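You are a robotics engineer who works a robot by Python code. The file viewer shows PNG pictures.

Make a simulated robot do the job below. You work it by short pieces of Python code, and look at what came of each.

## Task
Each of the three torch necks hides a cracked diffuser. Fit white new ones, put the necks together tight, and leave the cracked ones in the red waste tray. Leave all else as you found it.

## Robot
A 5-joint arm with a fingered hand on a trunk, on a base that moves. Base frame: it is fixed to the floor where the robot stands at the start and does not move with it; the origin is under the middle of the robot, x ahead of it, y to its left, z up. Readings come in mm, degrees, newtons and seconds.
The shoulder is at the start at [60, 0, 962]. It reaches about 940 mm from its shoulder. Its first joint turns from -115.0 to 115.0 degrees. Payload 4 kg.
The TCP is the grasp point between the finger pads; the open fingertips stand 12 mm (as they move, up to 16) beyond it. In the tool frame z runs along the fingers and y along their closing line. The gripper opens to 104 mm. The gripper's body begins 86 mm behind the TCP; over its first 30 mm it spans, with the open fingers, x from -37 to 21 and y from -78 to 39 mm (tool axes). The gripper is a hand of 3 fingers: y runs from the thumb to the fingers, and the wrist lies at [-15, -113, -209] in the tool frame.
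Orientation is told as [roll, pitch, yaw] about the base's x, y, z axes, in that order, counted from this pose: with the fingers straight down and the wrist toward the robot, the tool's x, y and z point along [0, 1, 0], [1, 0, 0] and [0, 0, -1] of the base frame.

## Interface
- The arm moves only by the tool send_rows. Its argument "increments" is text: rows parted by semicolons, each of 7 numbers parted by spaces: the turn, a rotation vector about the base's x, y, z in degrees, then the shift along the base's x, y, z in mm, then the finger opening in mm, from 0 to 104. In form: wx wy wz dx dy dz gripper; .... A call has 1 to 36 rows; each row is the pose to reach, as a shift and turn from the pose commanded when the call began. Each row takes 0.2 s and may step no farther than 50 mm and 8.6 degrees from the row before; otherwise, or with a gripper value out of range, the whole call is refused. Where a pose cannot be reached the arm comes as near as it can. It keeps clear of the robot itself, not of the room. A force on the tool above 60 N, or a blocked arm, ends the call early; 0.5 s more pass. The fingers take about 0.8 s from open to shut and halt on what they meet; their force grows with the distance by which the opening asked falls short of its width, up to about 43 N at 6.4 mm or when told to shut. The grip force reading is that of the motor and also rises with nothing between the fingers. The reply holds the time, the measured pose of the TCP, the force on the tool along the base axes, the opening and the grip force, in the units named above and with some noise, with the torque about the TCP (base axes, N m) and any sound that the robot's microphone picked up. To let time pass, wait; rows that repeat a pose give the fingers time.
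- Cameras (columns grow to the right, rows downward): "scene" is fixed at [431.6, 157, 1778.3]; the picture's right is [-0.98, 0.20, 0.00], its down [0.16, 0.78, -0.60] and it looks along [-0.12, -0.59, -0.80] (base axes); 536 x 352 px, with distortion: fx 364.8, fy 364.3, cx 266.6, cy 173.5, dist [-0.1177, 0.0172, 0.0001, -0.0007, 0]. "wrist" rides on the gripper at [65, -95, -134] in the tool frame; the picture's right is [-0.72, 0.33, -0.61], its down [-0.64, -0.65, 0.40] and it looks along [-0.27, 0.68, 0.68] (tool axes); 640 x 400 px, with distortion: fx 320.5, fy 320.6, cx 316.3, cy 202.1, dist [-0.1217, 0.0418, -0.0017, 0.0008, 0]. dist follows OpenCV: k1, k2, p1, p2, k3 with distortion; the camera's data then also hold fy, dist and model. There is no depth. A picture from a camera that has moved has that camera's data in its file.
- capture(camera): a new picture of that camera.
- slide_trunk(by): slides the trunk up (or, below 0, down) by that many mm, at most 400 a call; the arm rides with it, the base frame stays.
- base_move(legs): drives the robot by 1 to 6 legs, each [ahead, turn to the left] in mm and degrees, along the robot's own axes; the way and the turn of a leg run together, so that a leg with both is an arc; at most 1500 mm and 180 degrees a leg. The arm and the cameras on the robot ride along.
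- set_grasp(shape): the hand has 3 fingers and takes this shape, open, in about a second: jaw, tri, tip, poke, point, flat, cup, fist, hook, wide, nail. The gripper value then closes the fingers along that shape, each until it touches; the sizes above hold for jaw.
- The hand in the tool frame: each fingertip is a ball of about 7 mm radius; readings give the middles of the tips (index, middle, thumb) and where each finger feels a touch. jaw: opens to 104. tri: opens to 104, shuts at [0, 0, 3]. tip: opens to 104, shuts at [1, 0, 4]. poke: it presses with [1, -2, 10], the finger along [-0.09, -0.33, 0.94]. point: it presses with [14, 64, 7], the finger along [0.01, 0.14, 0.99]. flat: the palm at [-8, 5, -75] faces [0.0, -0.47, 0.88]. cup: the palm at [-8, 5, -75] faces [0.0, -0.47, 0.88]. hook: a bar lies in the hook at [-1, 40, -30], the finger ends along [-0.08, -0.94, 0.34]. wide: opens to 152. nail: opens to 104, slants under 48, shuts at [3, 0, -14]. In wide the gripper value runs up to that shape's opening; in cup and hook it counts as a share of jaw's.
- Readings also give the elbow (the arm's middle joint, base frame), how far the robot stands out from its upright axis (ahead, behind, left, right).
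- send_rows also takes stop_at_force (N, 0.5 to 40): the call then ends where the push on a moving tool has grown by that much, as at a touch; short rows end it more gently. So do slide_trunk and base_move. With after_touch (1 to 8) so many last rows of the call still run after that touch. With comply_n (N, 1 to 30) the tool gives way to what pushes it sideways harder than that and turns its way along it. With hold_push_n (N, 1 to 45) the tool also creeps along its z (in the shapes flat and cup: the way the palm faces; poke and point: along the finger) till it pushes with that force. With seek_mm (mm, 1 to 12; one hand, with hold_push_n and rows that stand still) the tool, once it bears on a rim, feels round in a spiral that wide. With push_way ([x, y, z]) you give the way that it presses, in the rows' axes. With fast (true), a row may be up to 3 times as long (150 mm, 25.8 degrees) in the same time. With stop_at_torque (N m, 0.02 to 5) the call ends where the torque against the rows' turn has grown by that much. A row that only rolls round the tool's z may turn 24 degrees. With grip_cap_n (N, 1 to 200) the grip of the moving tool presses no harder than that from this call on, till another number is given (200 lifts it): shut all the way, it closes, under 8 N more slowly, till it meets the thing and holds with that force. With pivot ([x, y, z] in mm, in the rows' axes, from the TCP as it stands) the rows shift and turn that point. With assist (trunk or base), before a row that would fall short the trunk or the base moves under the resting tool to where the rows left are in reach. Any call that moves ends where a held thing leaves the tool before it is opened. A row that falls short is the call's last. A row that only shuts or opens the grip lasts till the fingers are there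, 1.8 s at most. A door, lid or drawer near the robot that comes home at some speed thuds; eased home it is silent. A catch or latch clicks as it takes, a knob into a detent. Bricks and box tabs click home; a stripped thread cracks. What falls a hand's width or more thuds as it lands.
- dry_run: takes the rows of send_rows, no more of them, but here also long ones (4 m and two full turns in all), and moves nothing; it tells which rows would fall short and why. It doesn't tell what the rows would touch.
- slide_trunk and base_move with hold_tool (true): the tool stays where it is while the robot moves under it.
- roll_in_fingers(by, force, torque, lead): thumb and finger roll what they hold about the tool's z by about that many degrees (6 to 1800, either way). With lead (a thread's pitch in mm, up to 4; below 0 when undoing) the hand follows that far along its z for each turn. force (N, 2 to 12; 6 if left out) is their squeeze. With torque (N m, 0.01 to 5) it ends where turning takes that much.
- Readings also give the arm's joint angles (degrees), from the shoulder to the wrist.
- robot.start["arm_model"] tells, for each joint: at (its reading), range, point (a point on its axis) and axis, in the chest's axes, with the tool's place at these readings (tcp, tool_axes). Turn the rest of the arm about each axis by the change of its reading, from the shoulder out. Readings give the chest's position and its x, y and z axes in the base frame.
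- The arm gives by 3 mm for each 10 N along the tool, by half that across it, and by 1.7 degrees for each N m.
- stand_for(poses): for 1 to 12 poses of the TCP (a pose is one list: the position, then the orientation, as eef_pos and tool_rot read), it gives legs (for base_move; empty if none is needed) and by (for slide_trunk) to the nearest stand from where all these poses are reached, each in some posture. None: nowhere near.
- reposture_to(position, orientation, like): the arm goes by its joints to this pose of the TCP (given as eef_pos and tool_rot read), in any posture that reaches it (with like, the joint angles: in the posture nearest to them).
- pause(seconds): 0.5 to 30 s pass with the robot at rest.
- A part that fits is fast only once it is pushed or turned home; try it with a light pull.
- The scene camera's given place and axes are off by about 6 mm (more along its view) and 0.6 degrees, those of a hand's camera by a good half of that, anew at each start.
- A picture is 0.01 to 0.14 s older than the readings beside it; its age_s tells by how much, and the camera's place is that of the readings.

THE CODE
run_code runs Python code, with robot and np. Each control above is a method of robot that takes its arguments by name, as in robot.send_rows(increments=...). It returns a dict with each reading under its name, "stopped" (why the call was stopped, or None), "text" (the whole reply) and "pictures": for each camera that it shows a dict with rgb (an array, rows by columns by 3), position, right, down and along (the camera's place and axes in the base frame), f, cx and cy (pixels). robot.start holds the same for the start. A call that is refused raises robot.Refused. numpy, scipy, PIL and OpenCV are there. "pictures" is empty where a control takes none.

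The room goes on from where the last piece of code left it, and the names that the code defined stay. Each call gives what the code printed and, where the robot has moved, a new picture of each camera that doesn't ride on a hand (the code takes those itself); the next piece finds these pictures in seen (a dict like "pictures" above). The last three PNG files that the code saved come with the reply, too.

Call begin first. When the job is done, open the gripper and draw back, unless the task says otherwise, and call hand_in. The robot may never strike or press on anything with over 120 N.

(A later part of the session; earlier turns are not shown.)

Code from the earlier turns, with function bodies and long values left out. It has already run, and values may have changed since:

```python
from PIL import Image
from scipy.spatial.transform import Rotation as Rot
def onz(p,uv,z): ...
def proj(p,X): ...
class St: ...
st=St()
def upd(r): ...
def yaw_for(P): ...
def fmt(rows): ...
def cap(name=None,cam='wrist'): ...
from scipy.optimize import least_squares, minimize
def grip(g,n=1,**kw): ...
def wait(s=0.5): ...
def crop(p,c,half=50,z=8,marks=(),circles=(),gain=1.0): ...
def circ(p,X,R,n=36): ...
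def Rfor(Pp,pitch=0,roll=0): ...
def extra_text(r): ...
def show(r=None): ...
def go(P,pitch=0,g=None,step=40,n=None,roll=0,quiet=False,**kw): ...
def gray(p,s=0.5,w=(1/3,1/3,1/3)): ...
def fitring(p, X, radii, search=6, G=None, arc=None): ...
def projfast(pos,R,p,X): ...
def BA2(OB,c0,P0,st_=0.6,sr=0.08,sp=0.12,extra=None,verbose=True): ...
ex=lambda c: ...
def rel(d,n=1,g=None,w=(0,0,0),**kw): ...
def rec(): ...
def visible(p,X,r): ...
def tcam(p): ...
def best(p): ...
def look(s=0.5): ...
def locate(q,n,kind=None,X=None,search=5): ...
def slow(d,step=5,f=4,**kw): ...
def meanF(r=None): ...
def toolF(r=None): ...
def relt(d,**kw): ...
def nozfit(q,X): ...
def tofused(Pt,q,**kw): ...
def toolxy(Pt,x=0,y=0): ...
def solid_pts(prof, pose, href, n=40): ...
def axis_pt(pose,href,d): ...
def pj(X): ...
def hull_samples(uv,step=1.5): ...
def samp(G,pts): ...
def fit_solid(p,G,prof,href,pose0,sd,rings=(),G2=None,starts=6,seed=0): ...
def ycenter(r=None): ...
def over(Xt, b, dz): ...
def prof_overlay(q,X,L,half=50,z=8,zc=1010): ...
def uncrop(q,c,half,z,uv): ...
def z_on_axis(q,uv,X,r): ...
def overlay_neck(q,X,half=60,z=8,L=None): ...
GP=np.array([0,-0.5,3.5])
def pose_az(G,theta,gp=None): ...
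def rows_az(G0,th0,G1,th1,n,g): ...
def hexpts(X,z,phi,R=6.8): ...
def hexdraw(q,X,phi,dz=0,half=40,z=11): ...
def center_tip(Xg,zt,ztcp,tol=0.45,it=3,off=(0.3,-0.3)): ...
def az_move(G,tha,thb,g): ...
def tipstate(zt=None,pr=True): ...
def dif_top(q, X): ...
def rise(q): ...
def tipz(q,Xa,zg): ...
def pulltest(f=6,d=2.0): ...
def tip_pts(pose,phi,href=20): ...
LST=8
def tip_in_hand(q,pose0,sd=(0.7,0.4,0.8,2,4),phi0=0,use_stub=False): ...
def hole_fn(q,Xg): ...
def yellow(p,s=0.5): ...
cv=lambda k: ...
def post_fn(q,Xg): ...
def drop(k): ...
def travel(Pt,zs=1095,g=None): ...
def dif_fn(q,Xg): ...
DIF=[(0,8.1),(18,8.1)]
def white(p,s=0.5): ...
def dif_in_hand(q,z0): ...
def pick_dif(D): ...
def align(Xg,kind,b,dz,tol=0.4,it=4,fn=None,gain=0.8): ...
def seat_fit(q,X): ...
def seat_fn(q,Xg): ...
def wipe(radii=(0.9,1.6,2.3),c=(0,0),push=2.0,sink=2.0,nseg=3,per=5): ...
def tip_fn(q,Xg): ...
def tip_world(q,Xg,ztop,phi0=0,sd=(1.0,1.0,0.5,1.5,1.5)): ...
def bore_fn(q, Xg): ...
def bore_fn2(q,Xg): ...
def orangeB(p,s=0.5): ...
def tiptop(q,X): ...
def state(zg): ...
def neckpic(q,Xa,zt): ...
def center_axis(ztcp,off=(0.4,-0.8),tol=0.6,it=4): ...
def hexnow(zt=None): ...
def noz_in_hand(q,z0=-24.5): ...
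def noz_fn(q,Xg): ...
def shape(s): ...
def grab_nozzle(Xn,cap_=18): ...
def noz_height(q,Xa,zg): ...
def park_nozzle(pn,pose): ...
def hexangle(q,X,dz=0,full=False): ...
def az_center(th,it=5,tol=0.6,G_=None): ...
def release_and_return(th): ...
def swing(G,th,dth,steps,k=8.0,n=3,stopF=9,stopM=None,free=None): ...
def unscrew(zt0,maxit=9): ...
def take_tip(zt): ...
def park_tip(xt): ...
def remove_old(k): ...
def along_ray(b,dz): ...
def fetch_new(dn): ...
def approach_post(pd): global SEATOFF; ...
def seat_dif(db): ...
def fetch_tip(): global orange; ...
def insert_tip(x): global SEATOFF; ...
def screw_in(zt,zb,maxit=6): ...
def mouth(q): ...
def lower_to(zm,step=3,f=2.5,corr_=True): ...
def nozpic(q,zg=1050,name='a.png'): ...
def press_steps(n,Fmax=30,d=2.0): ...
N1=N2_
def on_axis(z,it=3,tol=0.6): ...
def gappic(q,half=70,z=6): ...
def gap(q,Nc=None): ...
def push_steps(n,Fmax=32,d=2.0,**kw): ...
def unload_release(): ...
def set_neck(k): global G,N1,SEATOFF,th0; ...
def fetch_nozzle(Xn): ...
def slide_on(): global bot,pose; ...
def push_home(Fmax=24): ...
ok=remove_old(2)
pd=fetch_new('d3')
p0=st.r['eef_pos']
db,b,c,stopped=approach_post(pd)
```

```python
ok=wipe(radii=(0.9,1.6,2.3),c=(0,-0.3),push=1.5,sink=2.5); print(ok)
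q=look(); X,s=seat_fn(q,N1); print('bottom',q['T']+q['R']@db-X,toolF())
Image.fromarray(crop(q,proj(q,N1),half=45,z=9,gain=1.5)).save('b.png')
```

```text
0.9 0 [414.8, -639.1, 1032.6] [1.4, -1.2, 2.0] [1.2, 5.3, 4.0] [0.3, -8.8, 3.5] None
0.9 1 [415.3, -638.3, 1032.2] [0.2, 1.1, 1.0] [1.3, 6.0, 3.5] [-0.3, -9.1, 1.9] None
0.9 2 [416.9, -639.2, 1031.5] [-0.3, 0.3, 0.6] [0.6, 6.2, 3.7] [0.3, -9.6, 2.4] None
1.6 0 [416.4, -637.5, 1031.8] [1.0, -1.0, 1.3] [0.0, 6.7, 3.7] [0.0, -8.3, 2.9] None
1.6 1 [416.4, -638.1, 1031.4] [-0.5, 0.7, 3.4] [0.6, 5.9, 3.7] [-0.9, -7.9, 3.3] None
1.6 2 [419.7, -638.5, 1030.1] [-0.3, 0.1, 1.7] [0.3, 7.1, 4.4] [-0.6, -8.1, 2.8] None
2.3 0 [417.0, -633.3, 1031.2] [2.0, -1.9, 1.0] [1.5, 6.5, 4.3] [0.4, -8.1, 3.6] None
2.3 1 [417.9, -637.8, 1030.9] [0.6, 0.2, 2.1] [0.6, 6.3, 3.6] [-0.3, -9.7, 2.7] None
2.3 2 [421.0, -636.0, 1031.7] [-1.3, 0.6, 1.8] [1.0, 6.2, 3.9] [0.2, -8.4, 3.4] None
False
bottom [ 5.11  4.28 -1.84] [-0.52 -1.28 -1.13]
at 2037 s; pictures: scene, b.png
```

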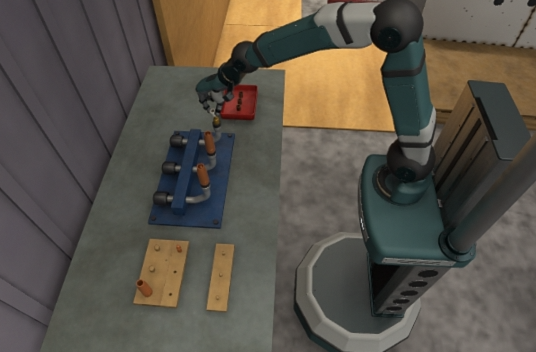

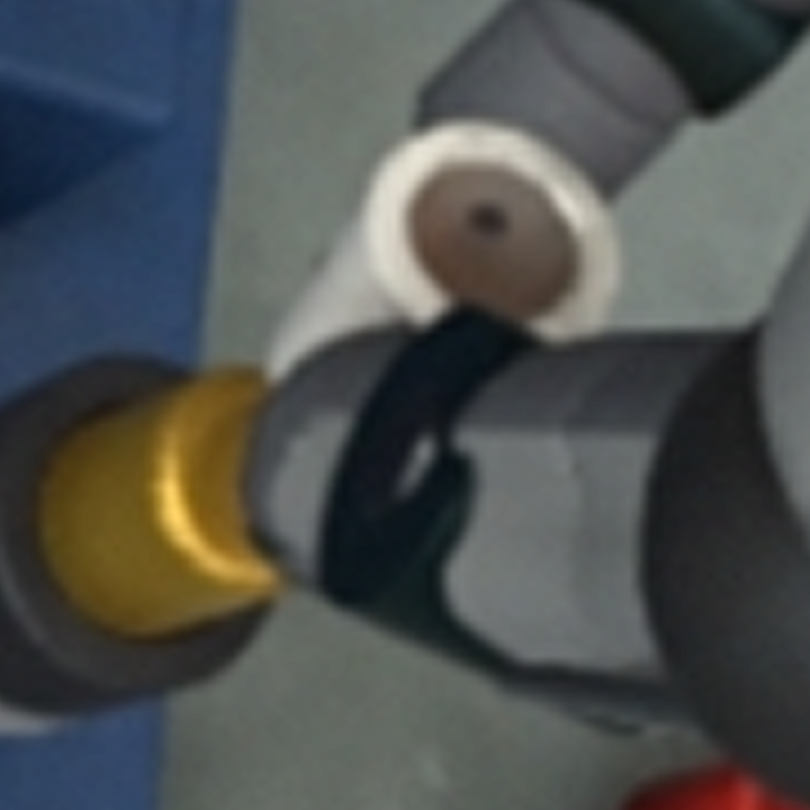

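```python
ims=[]
for i in range(4):
    q=look(); X,s=seat_fn(q,N1); e=(X-(q['T']+q['R']@np.array([0.3,-0.9,0])))[:2]; print('axis-grip',e,meanF())
    if np.linalg.norm(e)<0.7: break
    d=e*min(1,2.2/np.linalg.norm(e))
    r=rel([d[0],d[1],0.3 if meanF()[2]>1.0 else 0],n=2); wait(); show()
    q=look(); ims.append(crop(q,proj(q,N1+[0,0,5]),half=40,z=6,gain=1.5))
Image.fromarray(np.hstack(ims)).save('b.png')
```

```text
axis-grip [-5.95 -4.31] [-1.14  0.06  1.01]
t 2039.4 pos [418.8, -637.2, 1031.6] rot [0.1, 0.1, -37.8] F [0.8, 1.2, 1.7] M [-0.01, 0.02, -0.01] w 9.5 ff 5.9 mean force: [-0.06, 0.74, 2.48] touch: [[1.2, 6.2, 3.9], -, [0.8, -9.0, 3.2]]
axis-grip [-4.39 -3.48] [0.31 0.39 2.25]
t 2041.5 pos [418.6, -637.8, 1031.6] rot [0.0, 0.0, -37.7] F [0.5, 1.5, 3.2] M [0.01, 0.01, -0.01] w 9.5 ff 6.1 mean force: [0.22, 1.25, 2.44] touch: [[1.4, 6.6, 3.6], -, [0.0, -9.5, 2.0]]
axis-grip [-4.32 -2.93] [0.09 0.59 2.75]
t 2043.7 pos [416.8, -638.4, 1030.6] rot [0.0, 0.0, -38.0] F [0.8, -0.4, 1.7] M [0.0, 0.02, 0.03] w 9.5 ff 6.2 mean force: [0.55, 0.27, 1.63] touch: [[1.5, 6.7, 4.2], -, [0.1, -8.7, 3.0]]
axis-grip [-2.47 -1.53] [0.48 0.07 1.38]
t 2046.4 pos [415.8, -640.8, 1031.6] rot [-0.2, 0.1, -37.9] F [-0.4, -0.2, 0.5] M [-0.01, 0.01, -0.01] w 9.4 ff 6.4 mean force: [0.12, -0.11, -0.27] touch: [[0.6, 6.7, 4.0], -, [-0.2, -8.8, 2.7]]
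at 2047 s; pictures: scene, b.png
```

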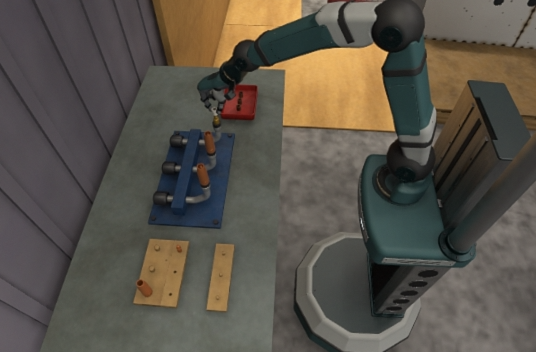

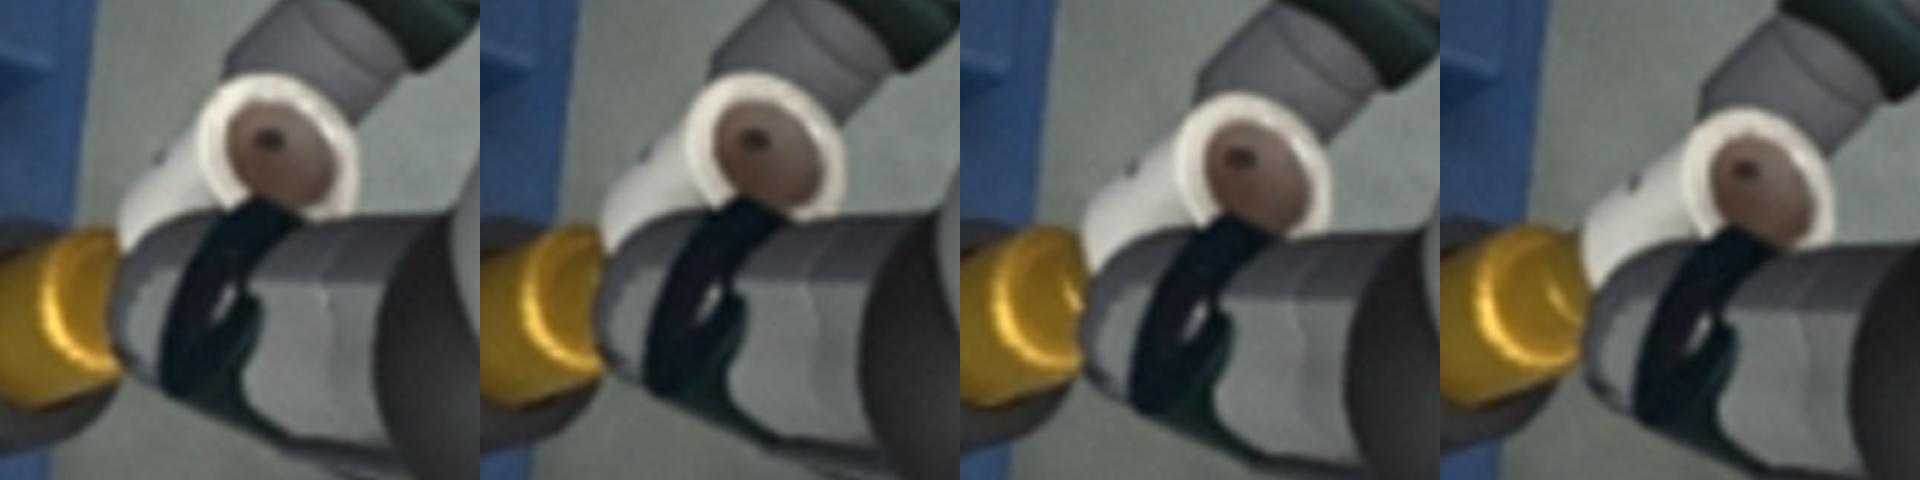

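```python
def dif_fit_wide(q,z0=-2.0,tilt0=(3,-8)):
    t=q['r']['touch']; yc=(t[0][1]+t[2][1])/2; f=np.array(q['r']['fingertips']); yc=0.5*yc+0.5*((f[0,1]+f[2,1])/2+0.6)
    W=white(q); pose,sc_=fit_solid(q,W,DIF,7,[0.3,yc,z0+7,tilt0[0],tilt0[1]],[1.0,0.6,1.0,4,10],rings=[(0,5.35,1),(0,8.1,-1)],G2=W,starts=6)
    print('pose',pose,'score',round(sc_),'top',axis_pt(pose,7,0),'bottom',axis_pt(pose,7,18))
    im=crop(q,pj([0,0,5])[0],half=35,z=11,gain=1.2,circles=[(hull_samples(pj(solid_pts(DIF,pose,7)))[0],(0,255,0)),(pj(solid_pts([(0,5.35)],pose,7)),(255,0,0))])
    return pose,im
q=look(); pd,im=dif_fit_wide(q); Image.fromarray(im).save('a.png')
X,s=seat_fn(q,N1); print('axis in tool',q['R'].T@(X-q['T']),meanF())
```

```text
pose [ 0.28 -1.97  4.16  5.41 -6.89] score -845 top [ 1.12 -1.31 -2.76] bottom [-1.03 -3.   15.03]
axis in tool [ 0.02 -1.53 17.03] [-0.09 -0.02 -0.06]
at 2047 s; pictures: scene, a.png
```

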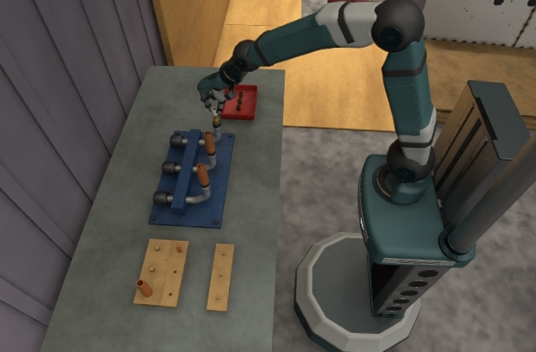

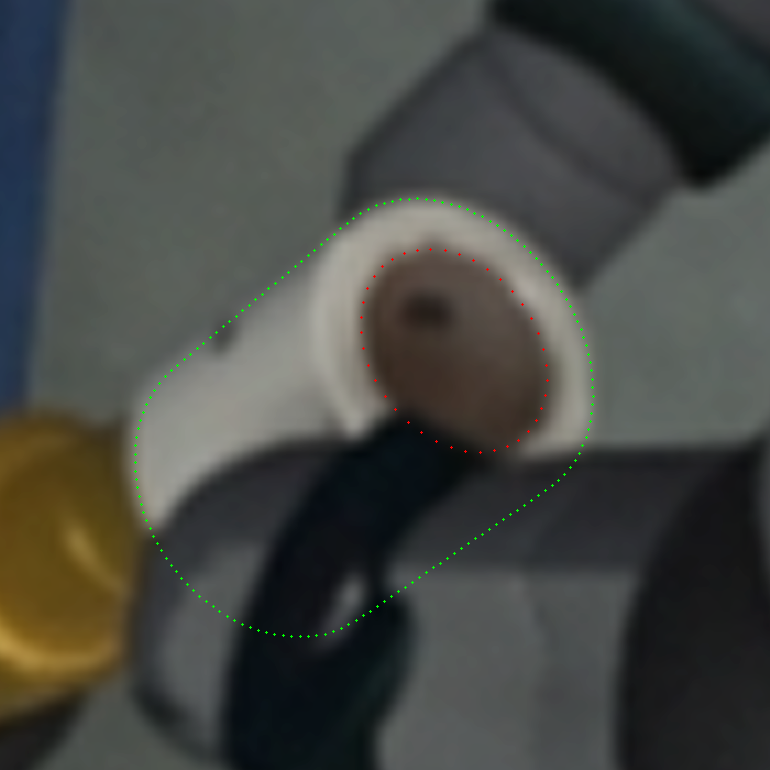

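```python
rel([0,0,3],n=2); q=look()
a_=Rot.from_rotvec(np.radians([pd[3]*0.7,pd[4]*0.9,0])).as_matrix()@np.array([0,0,1.])
sol=least_squares(lambda v:(Rfor(q['T'],v[0],v[1])@a_)[:2],[0,0],diff_step=1e-3,x_scale=5); print(sol.x,sol.fun)
Rn=Rfor(q['T'],*sol.x); db=along_ray(axis_pt(pd,7,19),0.8); print('db',db)
B=q['T']+q['R']@db; Tn=B-Rn@db; w=Rot.from_matrix(Rn@q['R'].T).as_rotvec(degrees=True); print(w,Tn-q['T'])
rows=[list(w*i/4)+list((Tn-q['T'])*i/4)+[0] for i in range(1,5)]
print(robot.dry_run(increments=fmt(rows))['text'][:200])
```

```text
[-4.19  9.44] [-0. -0.]
db [-1.5  -2.61 16.82]
[ 2.14 -7.13 -8.16] [-2.23 -0.91  0.21]
every row is in reach
fingertips at the last pose, as now bent (base frame): [[421.0, -648.0, 1031.0], [396.0, -648.0, 1091.0], [403.0, -631.0, 1030.0]]
at 2049 s; pictures: scene
```

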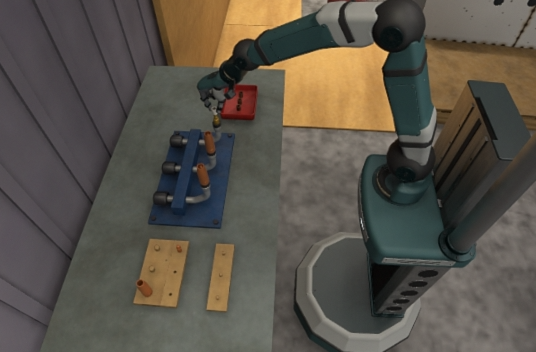

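```python
r=upd(robot.send_rows(increments=fmt(rows),stop_at_force=2.5)); show()
def center_foot(db,dz,it=5,tol=0.45):
    for i in range(it+1):
        q=look(); X,s=seat_fn(q,N1); e=X-(q['T']+q['R']@db); print('post-foot',e,round(s,1))
        if i==it or (np.hypot(*e[:2])<tol and abs(e[2]+dz)<1.6): break
        g_=1 if np.hypot(*e[:2])>1.5 else 0.8
        rel([e[0]*g_,e[1]*g_,(e[2]+dz)*(abs(e[2]+dz)>1.3)])
    return q,X,e
q=look(); pd,im=dif_fit_wide(q,z0=-2.5,tilt0=pd[3:5]); db=along_ray(axis_pt(pd,7,19),0.8)
q,X,e=center_foot(db,4)
r=slow([0,0,-11],step=1,f=2); show(); q=look(); X,s=seat_fn(q,N1); B=q['T']+q['R']@db; print('bottom',B-X,toolF())
c=(onz(q,proj(q,X),B[2])-B)[:2]; print('offset if touching',c)
Image.fromarray(crop(q,proj(q,N1),half=45,z=9,gain=1.5)).save('b.png')
```

```text
t 2049.9 pos [414.3, -642.6, 1035.1] rot [6.3, -4.0, -46.5] F [1.0, 1.2, 0.3] M [0.03, 0.0, 0.0] w 9.4 ff 6.2 touch: [[0.8, 5.6, 4.3], -, [0.4, -9.2, 3.4]]
pose [ 0.07 -1.65  4.48  5.99 -8.78] score -857 top [ 1.14 -0.92 -2.4 ] bottom [-1.61 -2.79 15.29]
post-foot [ 1.81  0.8  -2.15] 2.8
post-foot [ 0.54  0.76 -3.57] 2.8
post-foot [ 0.26 -0.06 -3.14] 2.8
t 2055.4 pos [414.7, -640.8, 1024.8] rot [6.3, -4.1, -46.4] F [0.4, 0.4, 0.0] M [-0.01, 0.01, -0.03] w 9.4 ff 6.0 touch: [[1.2, 6.0, 4.0], -, [-0.1, -8.3, 3.1]]
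bottom [-0.29  0.2  -6.98] [-0.24  0.35  0.3 ]
offset if touching [ 1.99 -5.43]
at 2056 s; pictures: scene, b.png
```

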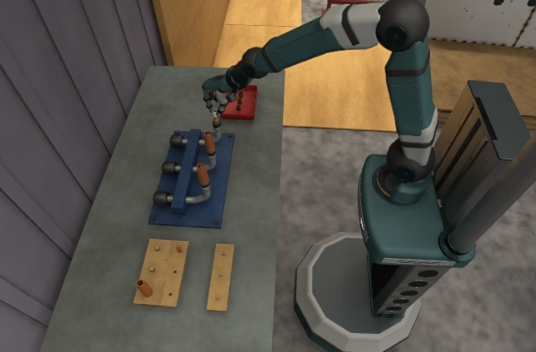

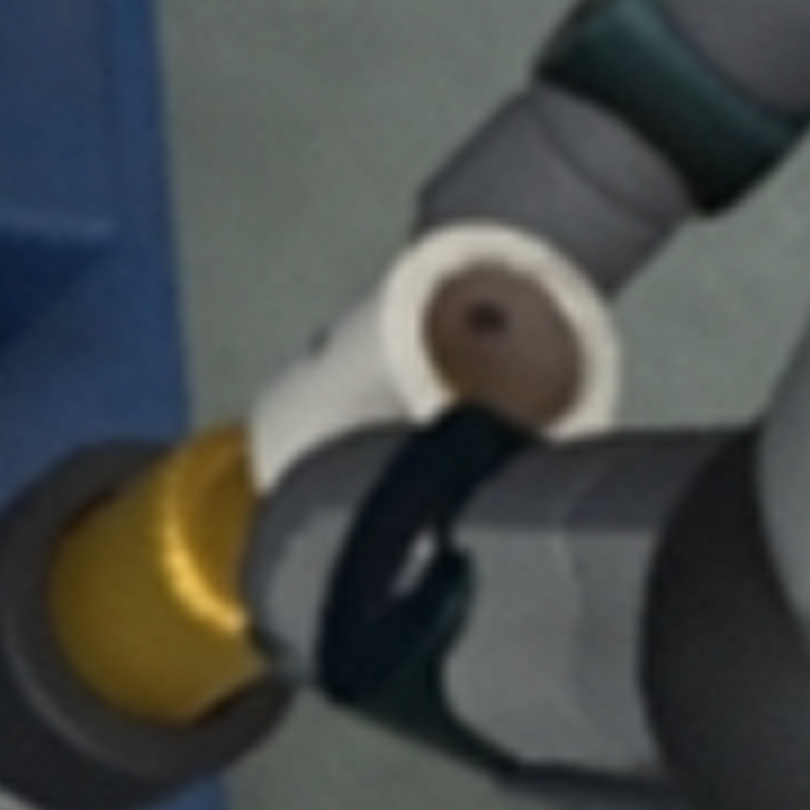

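```python
st.pitch,st.roll=sol.x
for i in range(4):
    q=look(); X,s=seat_fn(q,N1); b=q['T']+q['R']@db-X; print('bottom',b,meanF())
    if b[2]<-18.0 and i>0: break
    F=meanF(); d=np.clip(F/5,-0.8,0.8)*(np.linalg.norm(F[:2])>1.0)
    r=slow([d[0],d[1],-22.0-b[2]],step=1,f=3); show()
Image.fromarray(crop(q,proj(q,N1-[0,0,8]),half=45,z=9,gain=1.5)).save('b.png')
```

```text
bottom [-0.34  0.13 -6.98] [-0.24 -0.29 -0.17]
t 2060.4 pos [414.3, -640.1, 1012.7] rot [6.3, -4.1, -46.4] F [-0.7, -0.8, 1.3] M [0.01, 0.05, 0.0] w 9.5 ff 6.6 touch: [[1.2, 6.2, 3.7], -, [0.1, -7.8, 2.8]] stopped in row 16: the force on the tool changed by as much as was asked; the commanded pose now lies on the row's line, as far along as the tool got
bottom [ -0.43  -0.49 -20.22] [ 0.58 -0.22  1.85]
at 2061 s; pictures: scene, b.png
```

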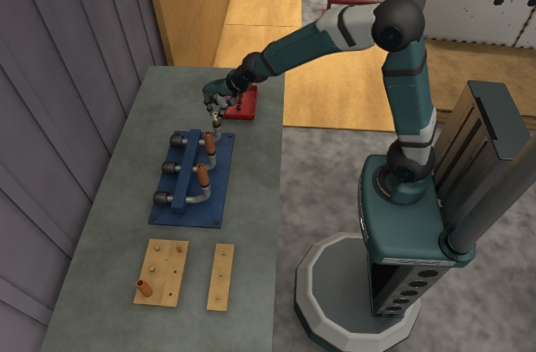

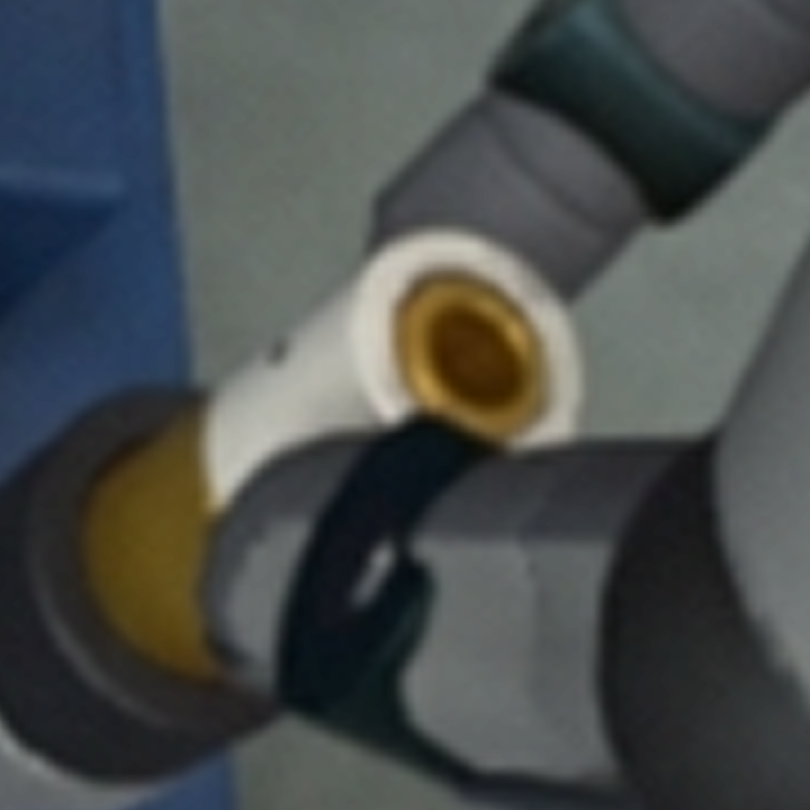

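```python
grip(30); slow([0,0,38],step=7,f=3); show()
S_=toolxy(N1,-55,-65); go([N1[0],N1[1],1075],step=20,quiet=True); q=look(); Y,s=dif_fn(q,N1); print(Y-N1,s)
a=crop(q,proj(q,N1-[0,0,10]),half=40,z=10,gain=1.4)
go([N1[0],N1[1],1092],quiet=True); go([S_[0],S_[1],1092],step=20,quiet=True); q=look()
Image.fromarray(np.hstack([a,crop(q,proj(q,N1-[0,0,14]),half=40,z=10,gain=1.4)])).save('a.png')
x=fetch_tip(); print(x)
```

```text
t 2064.1 pos [415.0, -640.5, 1050.1] rot [6.3, -4.1, -46.4] F [0.0, 0.9, 0.7] M [0.02, 0.01, 0.0] w 30.8 ff 0.1
[-1.03  0.95  0.  ] 11.523286648003442
t 2073.5 pos [568.8, -298.7, 922.0] rot [0.1, -0.3, -0.3] F [-0.1, -0.5, -0.5] M [0.02, 0.01, -0.02] w 27.3 ff 0.0
pose [-1.38 -0.72 46.74 -0.55 -1.05 -6.5 ] scores [-1133, -1133, -1132, -1130] top [-1.01 -0.92 26.74] stub end [-1.71 -0.55 64.73]
hex centre [-0.29 -0.92  9.54]
pose [ -0.29  -0.63   3.73   0.09  -1.82 -13.93] scores [-1054, -1054, -1052, -1051] top [  0.34  -0.6  -16.26] stub end [-0.87 -0.66 21.72]
pose [ -0.27  -0.59   3.6    0.38  -1.91 -15.15] scores [-1060, -1060, -1060, -1060] top [  0.39  -0.46 -16.39] stub end [-0.87 -0.71 21.59]
pose [ 0.91 -1.65  3.11 -0.14 -1.74 -8.3 ] scores [-1063, -1063, -1063, -1062] top [  1.51  -1.7  -16.88] stub end [ 0.36 -1.61 21.1 ]
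t 2080.6 pos [570.9, -299.3, 877.9] rot [0.0, 0.2, -0.5] F [2.1, 0.2, 1.2] M [-0.01, 0.0, -0.01] w 8.8 ff 9.1 mean force: [0.29, -0.09, -0.28] touch: [[0.5, 5.9, 3.5], -, [1.0, -7.0, 2.1]]
[[1.1, 9.6, 4.1], [-8.3, -2.5, -56.7], [0.4, -13.1, 1.9]] [-0.09  0.29  0.28]
t 2082.9 pos [571.0, -299.2, 897.1] rot [0.0, 0.3, -0.5] F [-0.1, -0.7, -0.2] M [-0.01, 0.01, 0.0] w 9.0 ff 9.3 touch: [[1.1, 4.6, 3.6], -, [2.1, -6.4, 2.3]]
[ 0.91 -1.65  3.11 -0.14 -1.74 -8.3 ]
at 2083 s; pictures: scene, a.png
```

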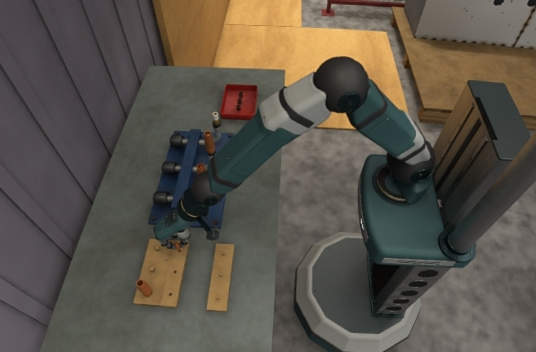

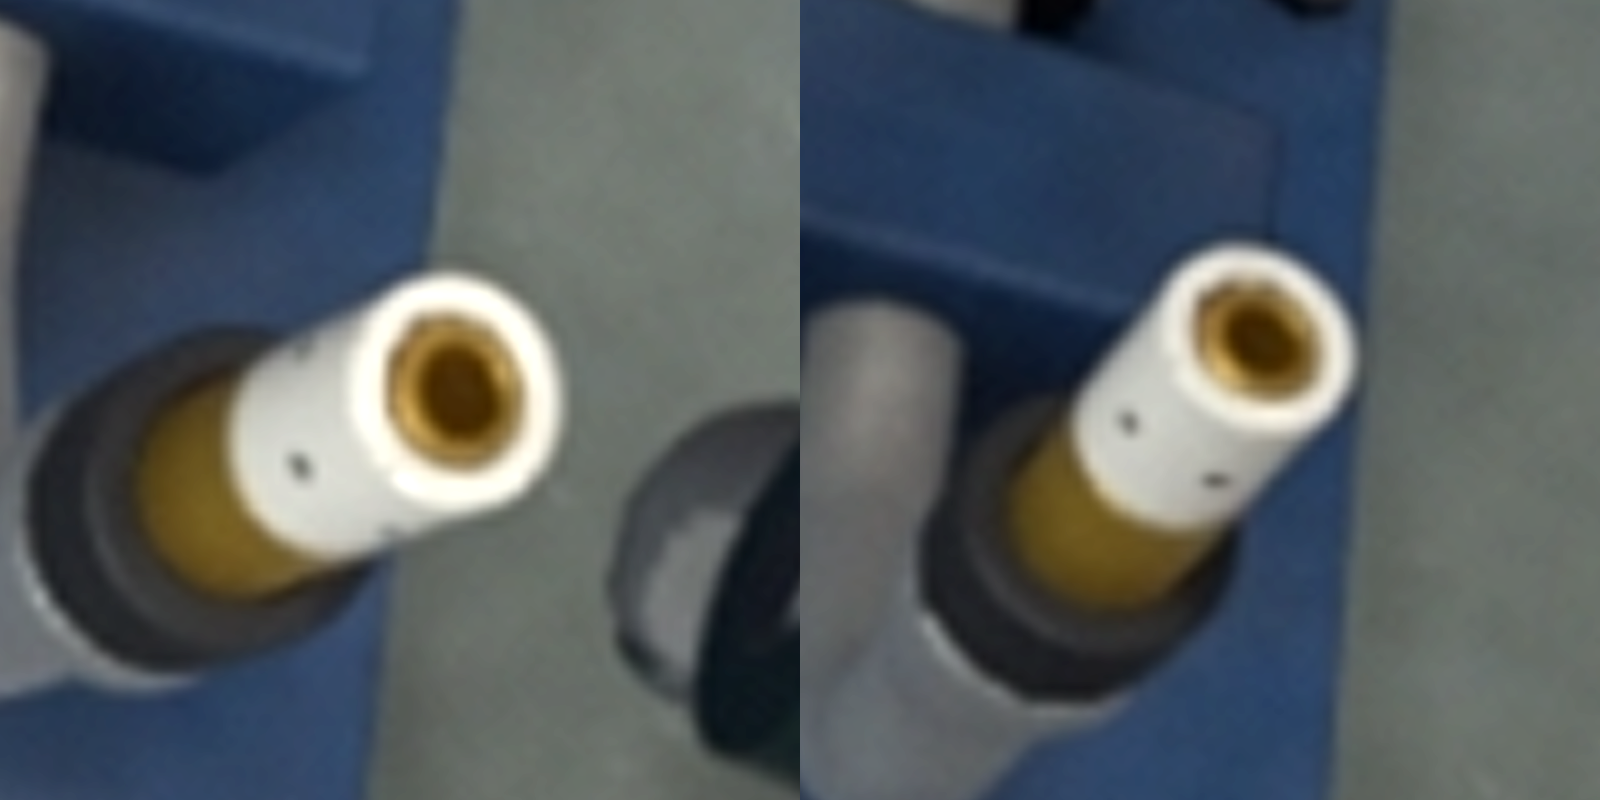

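```python
travel(np.array([425,-455,1092.]),zs=1092)
fits=[]
for k in range(2):
    q=look(); t=st.r['touch']; y=(t[0][1]+t[2][1])/2
    xt,im=tip_in_hand(q,[0.6,y,x[2],0,0],phi0=0,sd=(0.7,0.4,0.4,2,3)); fits.append(xt)
Image.fromarray(im).save('b.png'); print(fits)
```

```text
t 2086.7 pos [426.4, -456.7, 1092.5] rot [-0.1, 0.2, -19.4] F [-0.3, -0.6, -0.4] M [-0.01, 0.0, -0.01] w 9.0 ff 8.8 touch: [[1.7, 5.2, 4.4], -, [1.9, -6.9, 2.8]]
pose [ 1.27 -0.64  3.49 -0.5  -0.73 -0.43] scores [-1100, -1100, -1100, -1100] top [  1.52  -0.81 -16.51] stub end [ 1.04 -0.48 21.49]
pose [ 1.35 -1.    3.28  0.25 -0.7  -2.77] scores [-1104, -1104, -1104, -1104] top [  1.59  -0.91 -16.72] stub end [ 1.13 -1.08 21.28]
[array([ 1.27, -0.64,  3.49, -0.5 , -0.73, -0.43]), array([ 1.35, -1.  ,  3.28,  0.25, -0.7 , -2.77])]
at 2088 s; pictures: scene, b.png
```

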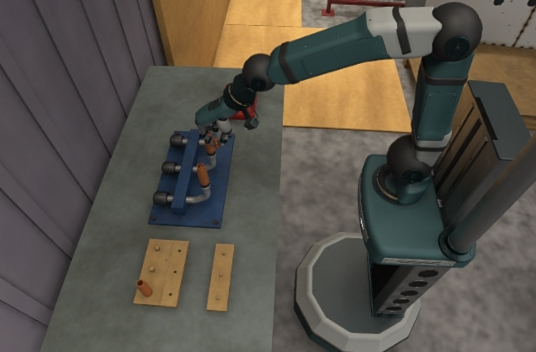

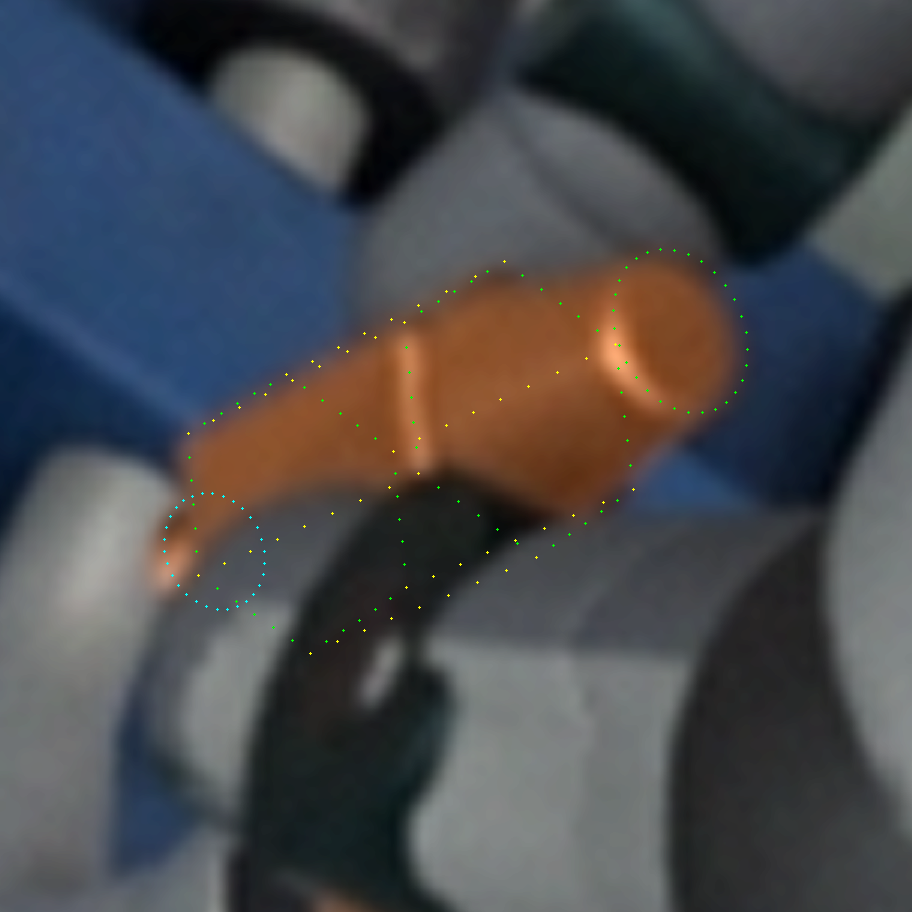

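```python
xt=np.mean(fits,0); stub=axis_pt(xt[:5],20,30+LST)+[0.0,-0.55,0]; print(stub)
Q=N1.copy()
travel(over(Q,stub,19),zs=1092)
q,X,e=align(Q,'q',stub,18,fn=bore_fn2,it=1,tol=0.7)
Xa,s=seat_fit(q,Q); SEATOFF=(X-Xa)[:2]; print('seat off',SEATOFF,s)
slow([e[0],e[1],e[2]+4.5],step=3,f=2)
q,X,e=align(Q,'q',stub,4,fn=seat_fn,it=5,tol=0.45)
a=crop(q,proj(q,Q),half=38,z=11,gain=1.3,circles=[(circ(q,X,3.1),(0,255,0))])
r=slow([0,0,-14],step=1,f=2); show(); q=look(); X,s=seat_fn(q,Q); b=q['T']+q['R']@stub-X; print('stub end',b,toolF())
B=q['T']+q['R']@stub; c=(onz(q,proj(q,X),B[2])-B)[:2]; print('offset if touching',c)
Image.fromarray(np.hstack([a,crop(q,proj(q,Q),half=38,z=11,gain=1.3,circles=[(circ(q,X,3.1),(0,255,0))])])).save('a.png')
```

```text
[ 1.08 -1.33 21.38]
t 2090.3 pos [413.3, -640.9, 1055.7] rot [0.1, -0.1, -38.5] F [0.5, -0.4, 0.3] M [-0.04, -0.01, -0.04] w 9.0 ff 8.5 touch: [[0.7, 4.9, 4.8], -, [2.0, -7.4, 3.3]]
target-part [  0.51  -0.51 -18.9 ] score 4.8 X-Xg [-0.7   1.45  0.  ]
target-part [  0.73   0.01 -17.79] score 4.7 X-Xg [-1.71  0.71  0.  ]
seat off [ 0.24 -0.51] 2.8010815720372078
target-part [ 0.32 -1.16 -6.3 ] score 2.8 X-Xg [-1.35  0.91  0.  ]
target-part [ 0.11 -0.38 -4.56] score 2.8 X-Xg [-0.53  0.57  0.  ]
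t 2097.1 pos [414.4, -642.4, 1032.1] rot [0.1, -0.2, -38.6] F [0.2, 0.2, -0.8] M [-0.03, -0.03, 0.01] w 8.7 ff 8.6 touch: [[1.3, 4.6, 3.6], -, [0.2, -7.0, 3.4]] stopped in row 10: the force on the tool changed by as much as was asked; the commanded pose now lies on the row's line, as far along as the tool got
stub end [ 0.41 -1.27 -4.02] [ 0.99 -0.26  1.23]
offset if touching [ 0.47 -1.52]
at 2098 s; pictures: scene, a.png
```

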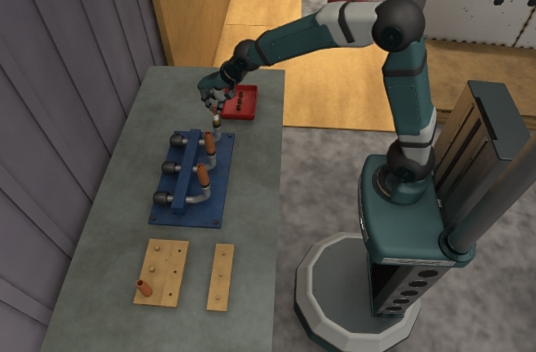

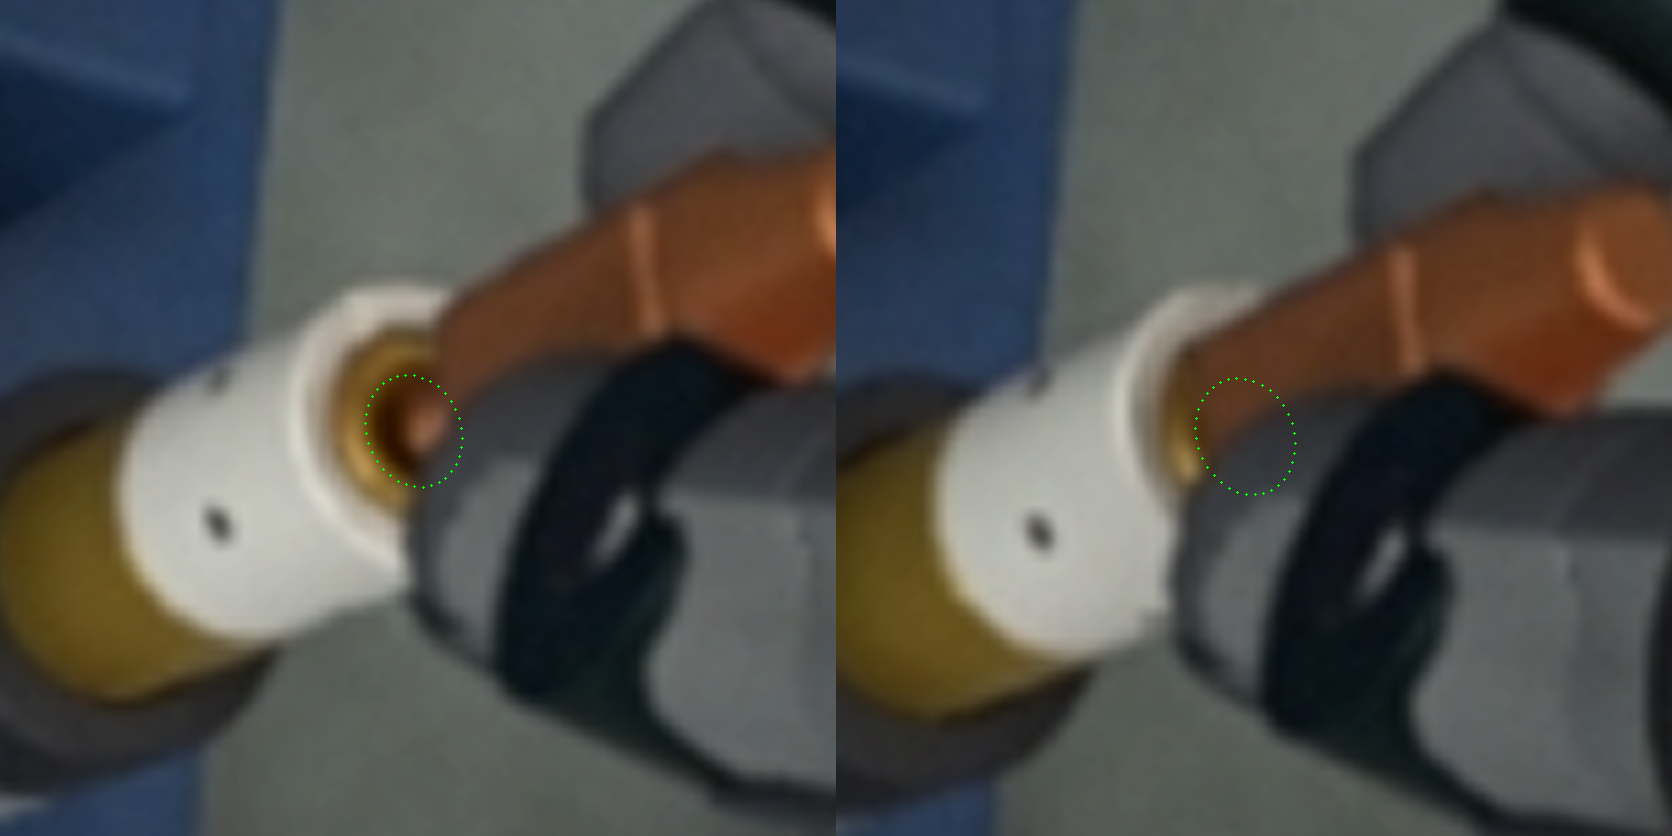

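```python
relt([0.8,0,0]); wait(); show()
r=upd(robot.send_rows(increments=fmt([[0,0,0,0,0,0,0]]*5),hold_push_n=2)); show()
q,Xa,zt=state(1048)
if zt<1049.5:
    grip(26); show()
    q,Xa,zt=state(1047.8)
Image.fromarray(neckpic(q,Xa,zt)).save('a.png')
```

```text
t 2099.0 pos [414.5, -641.9, 1032.4] rot [0.1, -0.2, -38.6] F [-0.8, -1.6, -1.8] M [-0.04, 0.01, 0.0] w 7.7 ff 8.7 mean force: [-0.4, -1.46, -2.38] touch: [[0.9, 5.0, 3.9], -, [1.0, -6.4, 2.9]]
t 2100.3 pos [414.6, -641.9, 1031.6] rot [0.0, -0.3, -38.5] F [-0.2, -0.8, 3.0] M [0.0, 0.03, 0.0] w 7.7 ff 9.2 mean force: [-1.41, -1.1, 2.08] touch: [[0.7, 3.7, 4.5], -, [1.2, -7.3, 3.2]]
axis [ 414.14 -639.49] in tool [ 1.16 -2.03] tip z 1047.75 lat 0.2 scores 2.8 3.8 TCP z 1032.1
t 2102.2 pos [414.3, -641.6, 1029.9] rot [0.0, -0.2, -38.5] F [0.7, 0.5, -0.3] M [-0.02, 0.02, 0.04] w 26.2 ff 0.1 mean force: [-0.38, -0.18, 1.02]
axis [ 413.25 -640.22] in tool [ 0.84 -1.8 ] tip z 1047.38 lat -0.04 scores 2.8 3.8 TCP z 1030.5
at 2103 s; pictures: scene, a.png
```

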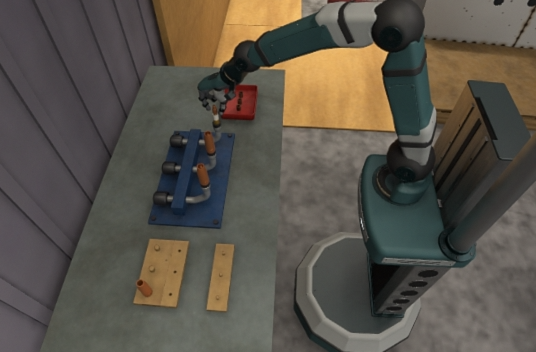

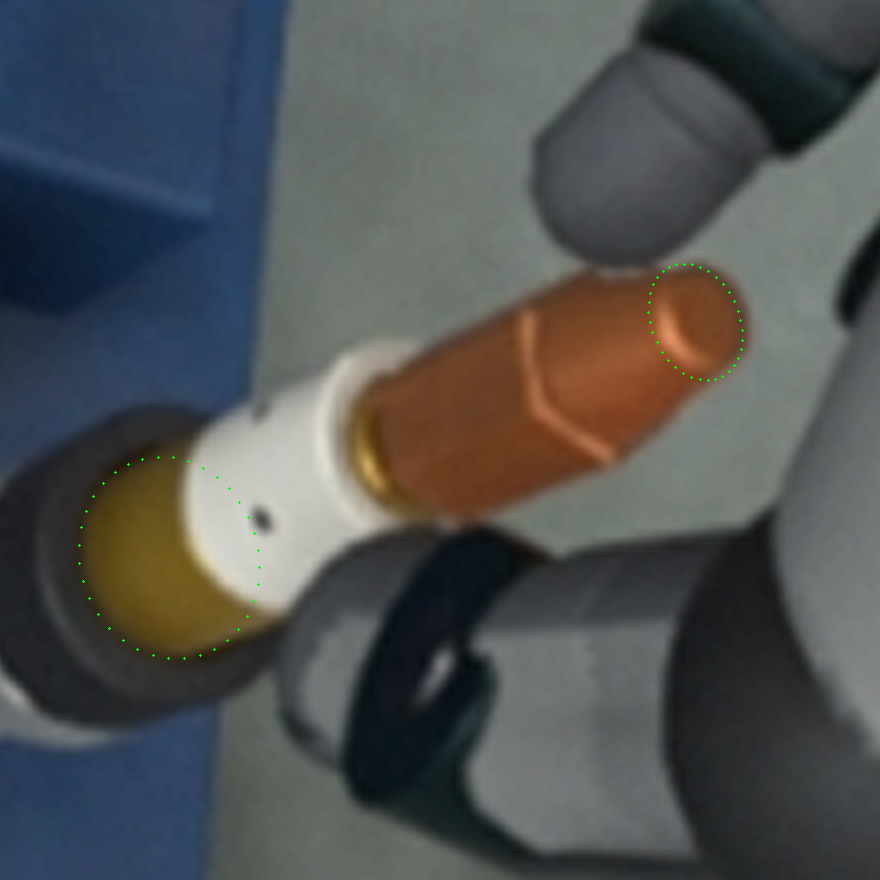

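```python
SEATOFF=np.array([0.45,-0.55])
center_axis(1045.3,it=3); grip(24); q,Xa,zt=state(1047.5); zb=zt
q,Xa,zt=screw_in(zt,zb,maxit=8)
Image.fromarray(neckpic(q,Xa,zt)).save('a.png')
```

```text
target-part [ -0.25   1.09 -15.78] score 2.7 X-Xg [-1.15 -0.28  0.  ]
target-part [  0.32   0.28 -30.86] score 2.8 X-Xg [-1.11  0.67  0.  ]
axis [ 413.54 -639.14] in tool [ 0.75 -0.79] tip z 1047.33 lat -0.1 scores 2.7 3.8 TCP z 1045.5
axis [ 413.52 -639.13] in tool [ 0.74 -0.81] tip z 1047.36 lat -0.08 scores 2.8 3.8 TCP z 1045.5
['mean force: [1.01, -1.17, 0.36]', 'fingers rolled: 238.0', 'strokes: 6'] [ 1.01 -1.17  0.36]
axis [ 413.7  -639.75] in tool [-0.03 -0.49] tip z 1046.87 lat -0.05 scores 2.7 3.7 TCP z 1046.1
   sunk 0.46
axis [ 413.71 -639.62] in tool [ 0.08 -0.56] tip z 1046.98 lat -0.09 scores 2.8 3.8 TCP z 1046.1
target-part [ -0.02  -0.36 -31.38] score 2.7 X-Xg [-0.93  0.12  0.  ]
axis [ 413.64 -639.74] in tool [-0.02 -0.5 ] tip z 1046.86 lat -0.03 scores 2.7 3.8 TCP z 1046.1
['mean force: [0.5, -0.52, 0.27]', 'fingers rolled: 239.0', 'strokes: 5'] [ 0.5  -0.52  0.27]
axis [ 413.84 -640.21] in tool [0.12 0.23] tip z 1046.37 lat -0.16 scores 2.8 3.8 TCP z 1046.9
   sunk 0.96
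axis [ 413.88 -640.27] in tool [0.15 0.26] tip z 1046.39 lat -0.19 scores 2.8 3.8 TCP z 1046.9
target-part [  0.48  -0.77 -32.24] score 2.8 X-Xg [-0.89 -0.49  0.  ]
target-part [ -0.37   1.44 -27.18] score 2.8 X-Xg [-0.45  0.52  0.  ]
target-part [ -0.6   -0.42 -30.9 ] score 2.8 X-Xg [-0.82  0.36  0.  ]
axis [ 413.57 -639.56] in tool [-0.58 -0.96] tip z 1046.2 lat -0.0 scores 2.7 3.8 TCP z 1045.6
['mean force: [0.9, -1.19, 1.17]', 'fingers rolled: 242.0', 'strokes: 5'] [ 0.9  -1.19  1.17]
axis [ 413.65 -639.61] in tool [-0.57 -0.55] tip z 1045.61 lat -0.09 scores 2.8 3.7 TCP z 1045.6
   sunk 1.72
axis [ 413.69 -639.61] in tool [-0.58 -0.55] tip z 1045.63 lat -0.06 scores 2.8 3.8 TCP z 1045.6
target-part [ -0.52  -0.77 -30.9 ] score 2.8 X-Xg [-0.98  0.22  0.  ]
target-part [  0.12   0.33 -27.67] score 2.8 X-Xg [0.04 0.31 0.  ]
axis [ 414.61 -639.43] in tool [ 0.72 -0.88] tip z 1045.59 lat -0.29 scores 2.8 3.7 TCP z 1042.4
['mean force: [-0.01, -0.58, 0.14]', 'fingers rolled: 245.0', 'strokes: 5'] [-0.01 -0.58  0.14]
axis [ 414.59 -639.43] in tool [ 0.72 -0.89] tip z 1044.77 lat -0.24 scores 2.8 3.8 TCP z 1042.4
   sunk 2.56
axis [ 414.6  -639.51] in tool [ 0.66 -0.84] tip z 1044.67 lat -0.25 scores 2.8 3.7 TCP z 1042.4
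['mean force: [1.16, -0.84, 0.47]', 'fingers rolled: 250.0', 'strokes: 6'] [ 1.16 -0.84  0.47]
axis [ 414.56 -639.49] in tool [ 0.65 -0.88] tip z 1043.8 lat -0.24 scores 2.9 3.7 TCP z 1042.4
   sunk 3.53
axis [ 414.61 -639.5 ] in tool [ 0.67 -0.84] tip z 1043.76 lat -0.28 scores 2.8 3.8 TCP z 1042.4
['fingers rolled: 62.0', 'strokes: 2', 'stopped: it turns too hard, or the strokes slip, at about 0.06 N m'] [ 0.59 -0.52  0.19]
axis [ 414.66 -639.44] in tool [ 0.71 -0.87] tip z 1043.73 lat -0.29 scores 2.9 3.7 TCP z 1042.4
   sunk 3.6
at 2200 s; pictures: scene, a.png
```

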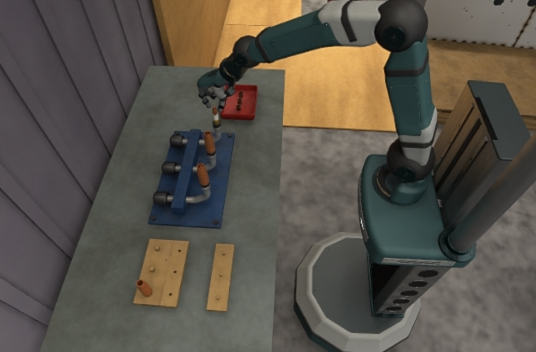

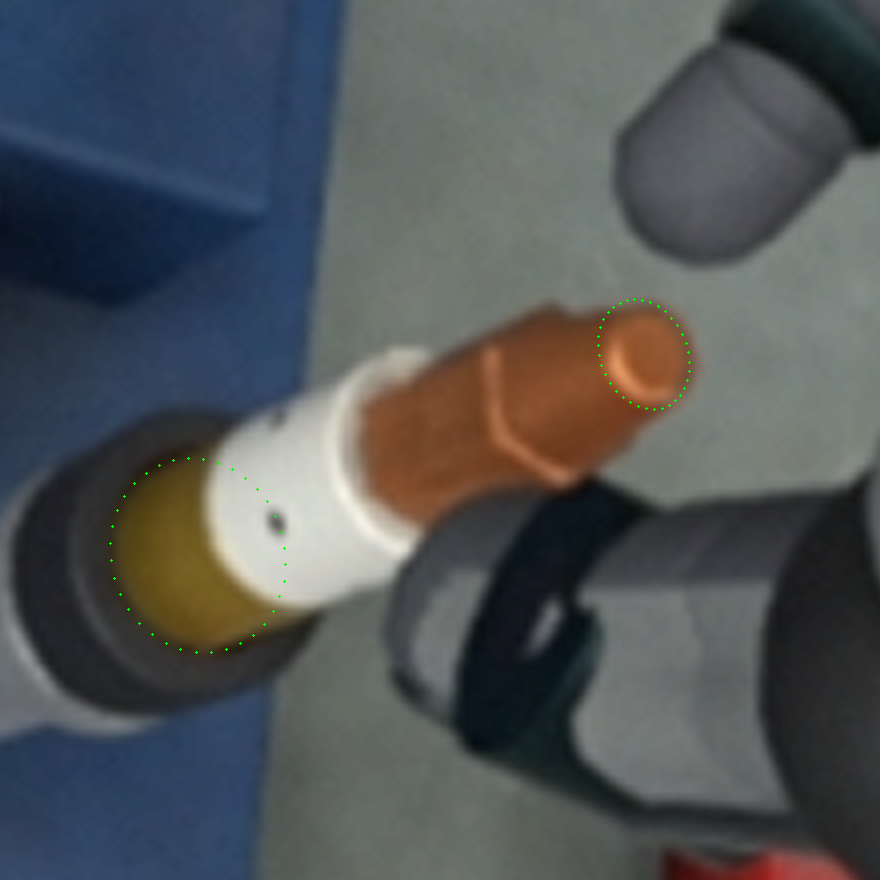

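```python
def swing2(G,th,dth,steps,k=8.0,n=3,stopF=8,stopM=None):
    log=[]; eb=0.
    q=best(cap())
    for i in range(steps):
        xv=q['R'][:,0]*[1,1,0]; xv/=np.linalg.norm(xv); yv=np.array([xv[1],-xv[0],0])
        ex=(G-(q['T']+q['R']@GP))@xv; eb=0.4*eb+0.6*ex
        F=meanF()*[1,1,0]; Fx=F@xv; Fy=F@yv
        dx=0.8*eb+(Fx/k if (abs(eb)<0.4 or Fx*eb>0) and abs(Fx)>0.8 else 0); dy=Fy/k*(abs(Fy)>0.8)
        d=np.clip(dx,-1,1)*xv+np.clip(dy,-0.8,0.8)*yv
        d_=0 if (abs(eb)>1.1 and log and abs(log[-1])>0.1) else dth
        r=upd(robot.send_rows(increments=fmt(rows_az(G,th,G+d,th+d_,n,0)))); th+=d_
        if r['stopped']: show(); break
        M=[r['moment']]
        for j in range(3): r=wait(); M.append(r['moment'])
        M=np.mean(M,0); log.append(M[2]); f=np.array(r['fingertips']); q=best(cap())
        print(round(th-yaw_for(G)),'ex',round(ex,2),'Fx,Fy',round(meanF()@xv,1),round(meanF()@yv,1),'Mz',round(M[2],3),f[0],f[2],'gap',round(f[0,1]-f[2,1],1),extra_text(r)[2:])
        if np.linalg.norm(meanF())>stopF or (stopM and abs(M[2])>stopM) or abs(th-yaw_for(G))>39: break
        if abs(f[2,0])>5 or f[0,1]-f[2,1]<16.5: print('grip is giving'); break
    return th,log
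G=np.array([414.35,-639.95,1024.5]); th0=yaw_for(G)
grip(28); q=look(); Tq,Rq,bq=pose_az(G,th0); tofused(Tq,q,step=5,stop_at_force=3); show()
q,Xc,phi=hexnow()
Image.fromarray(hexdraw(q,Xc,phi)).save('a.png')
```

```text
t 2202.4 pos [413.8, -639.4, 1029.0] rot [-0.2, -0.2, -37.8] F [-1.0, -0.4, 0.4] M [0.01, 0.0, 0.0] w 26.3 ff 0.1
phi 26.0 alpha 4.2 16 in tool [ -0.17   1.1  -15.72]
at 2203 s; pictures: scene, a.png
```

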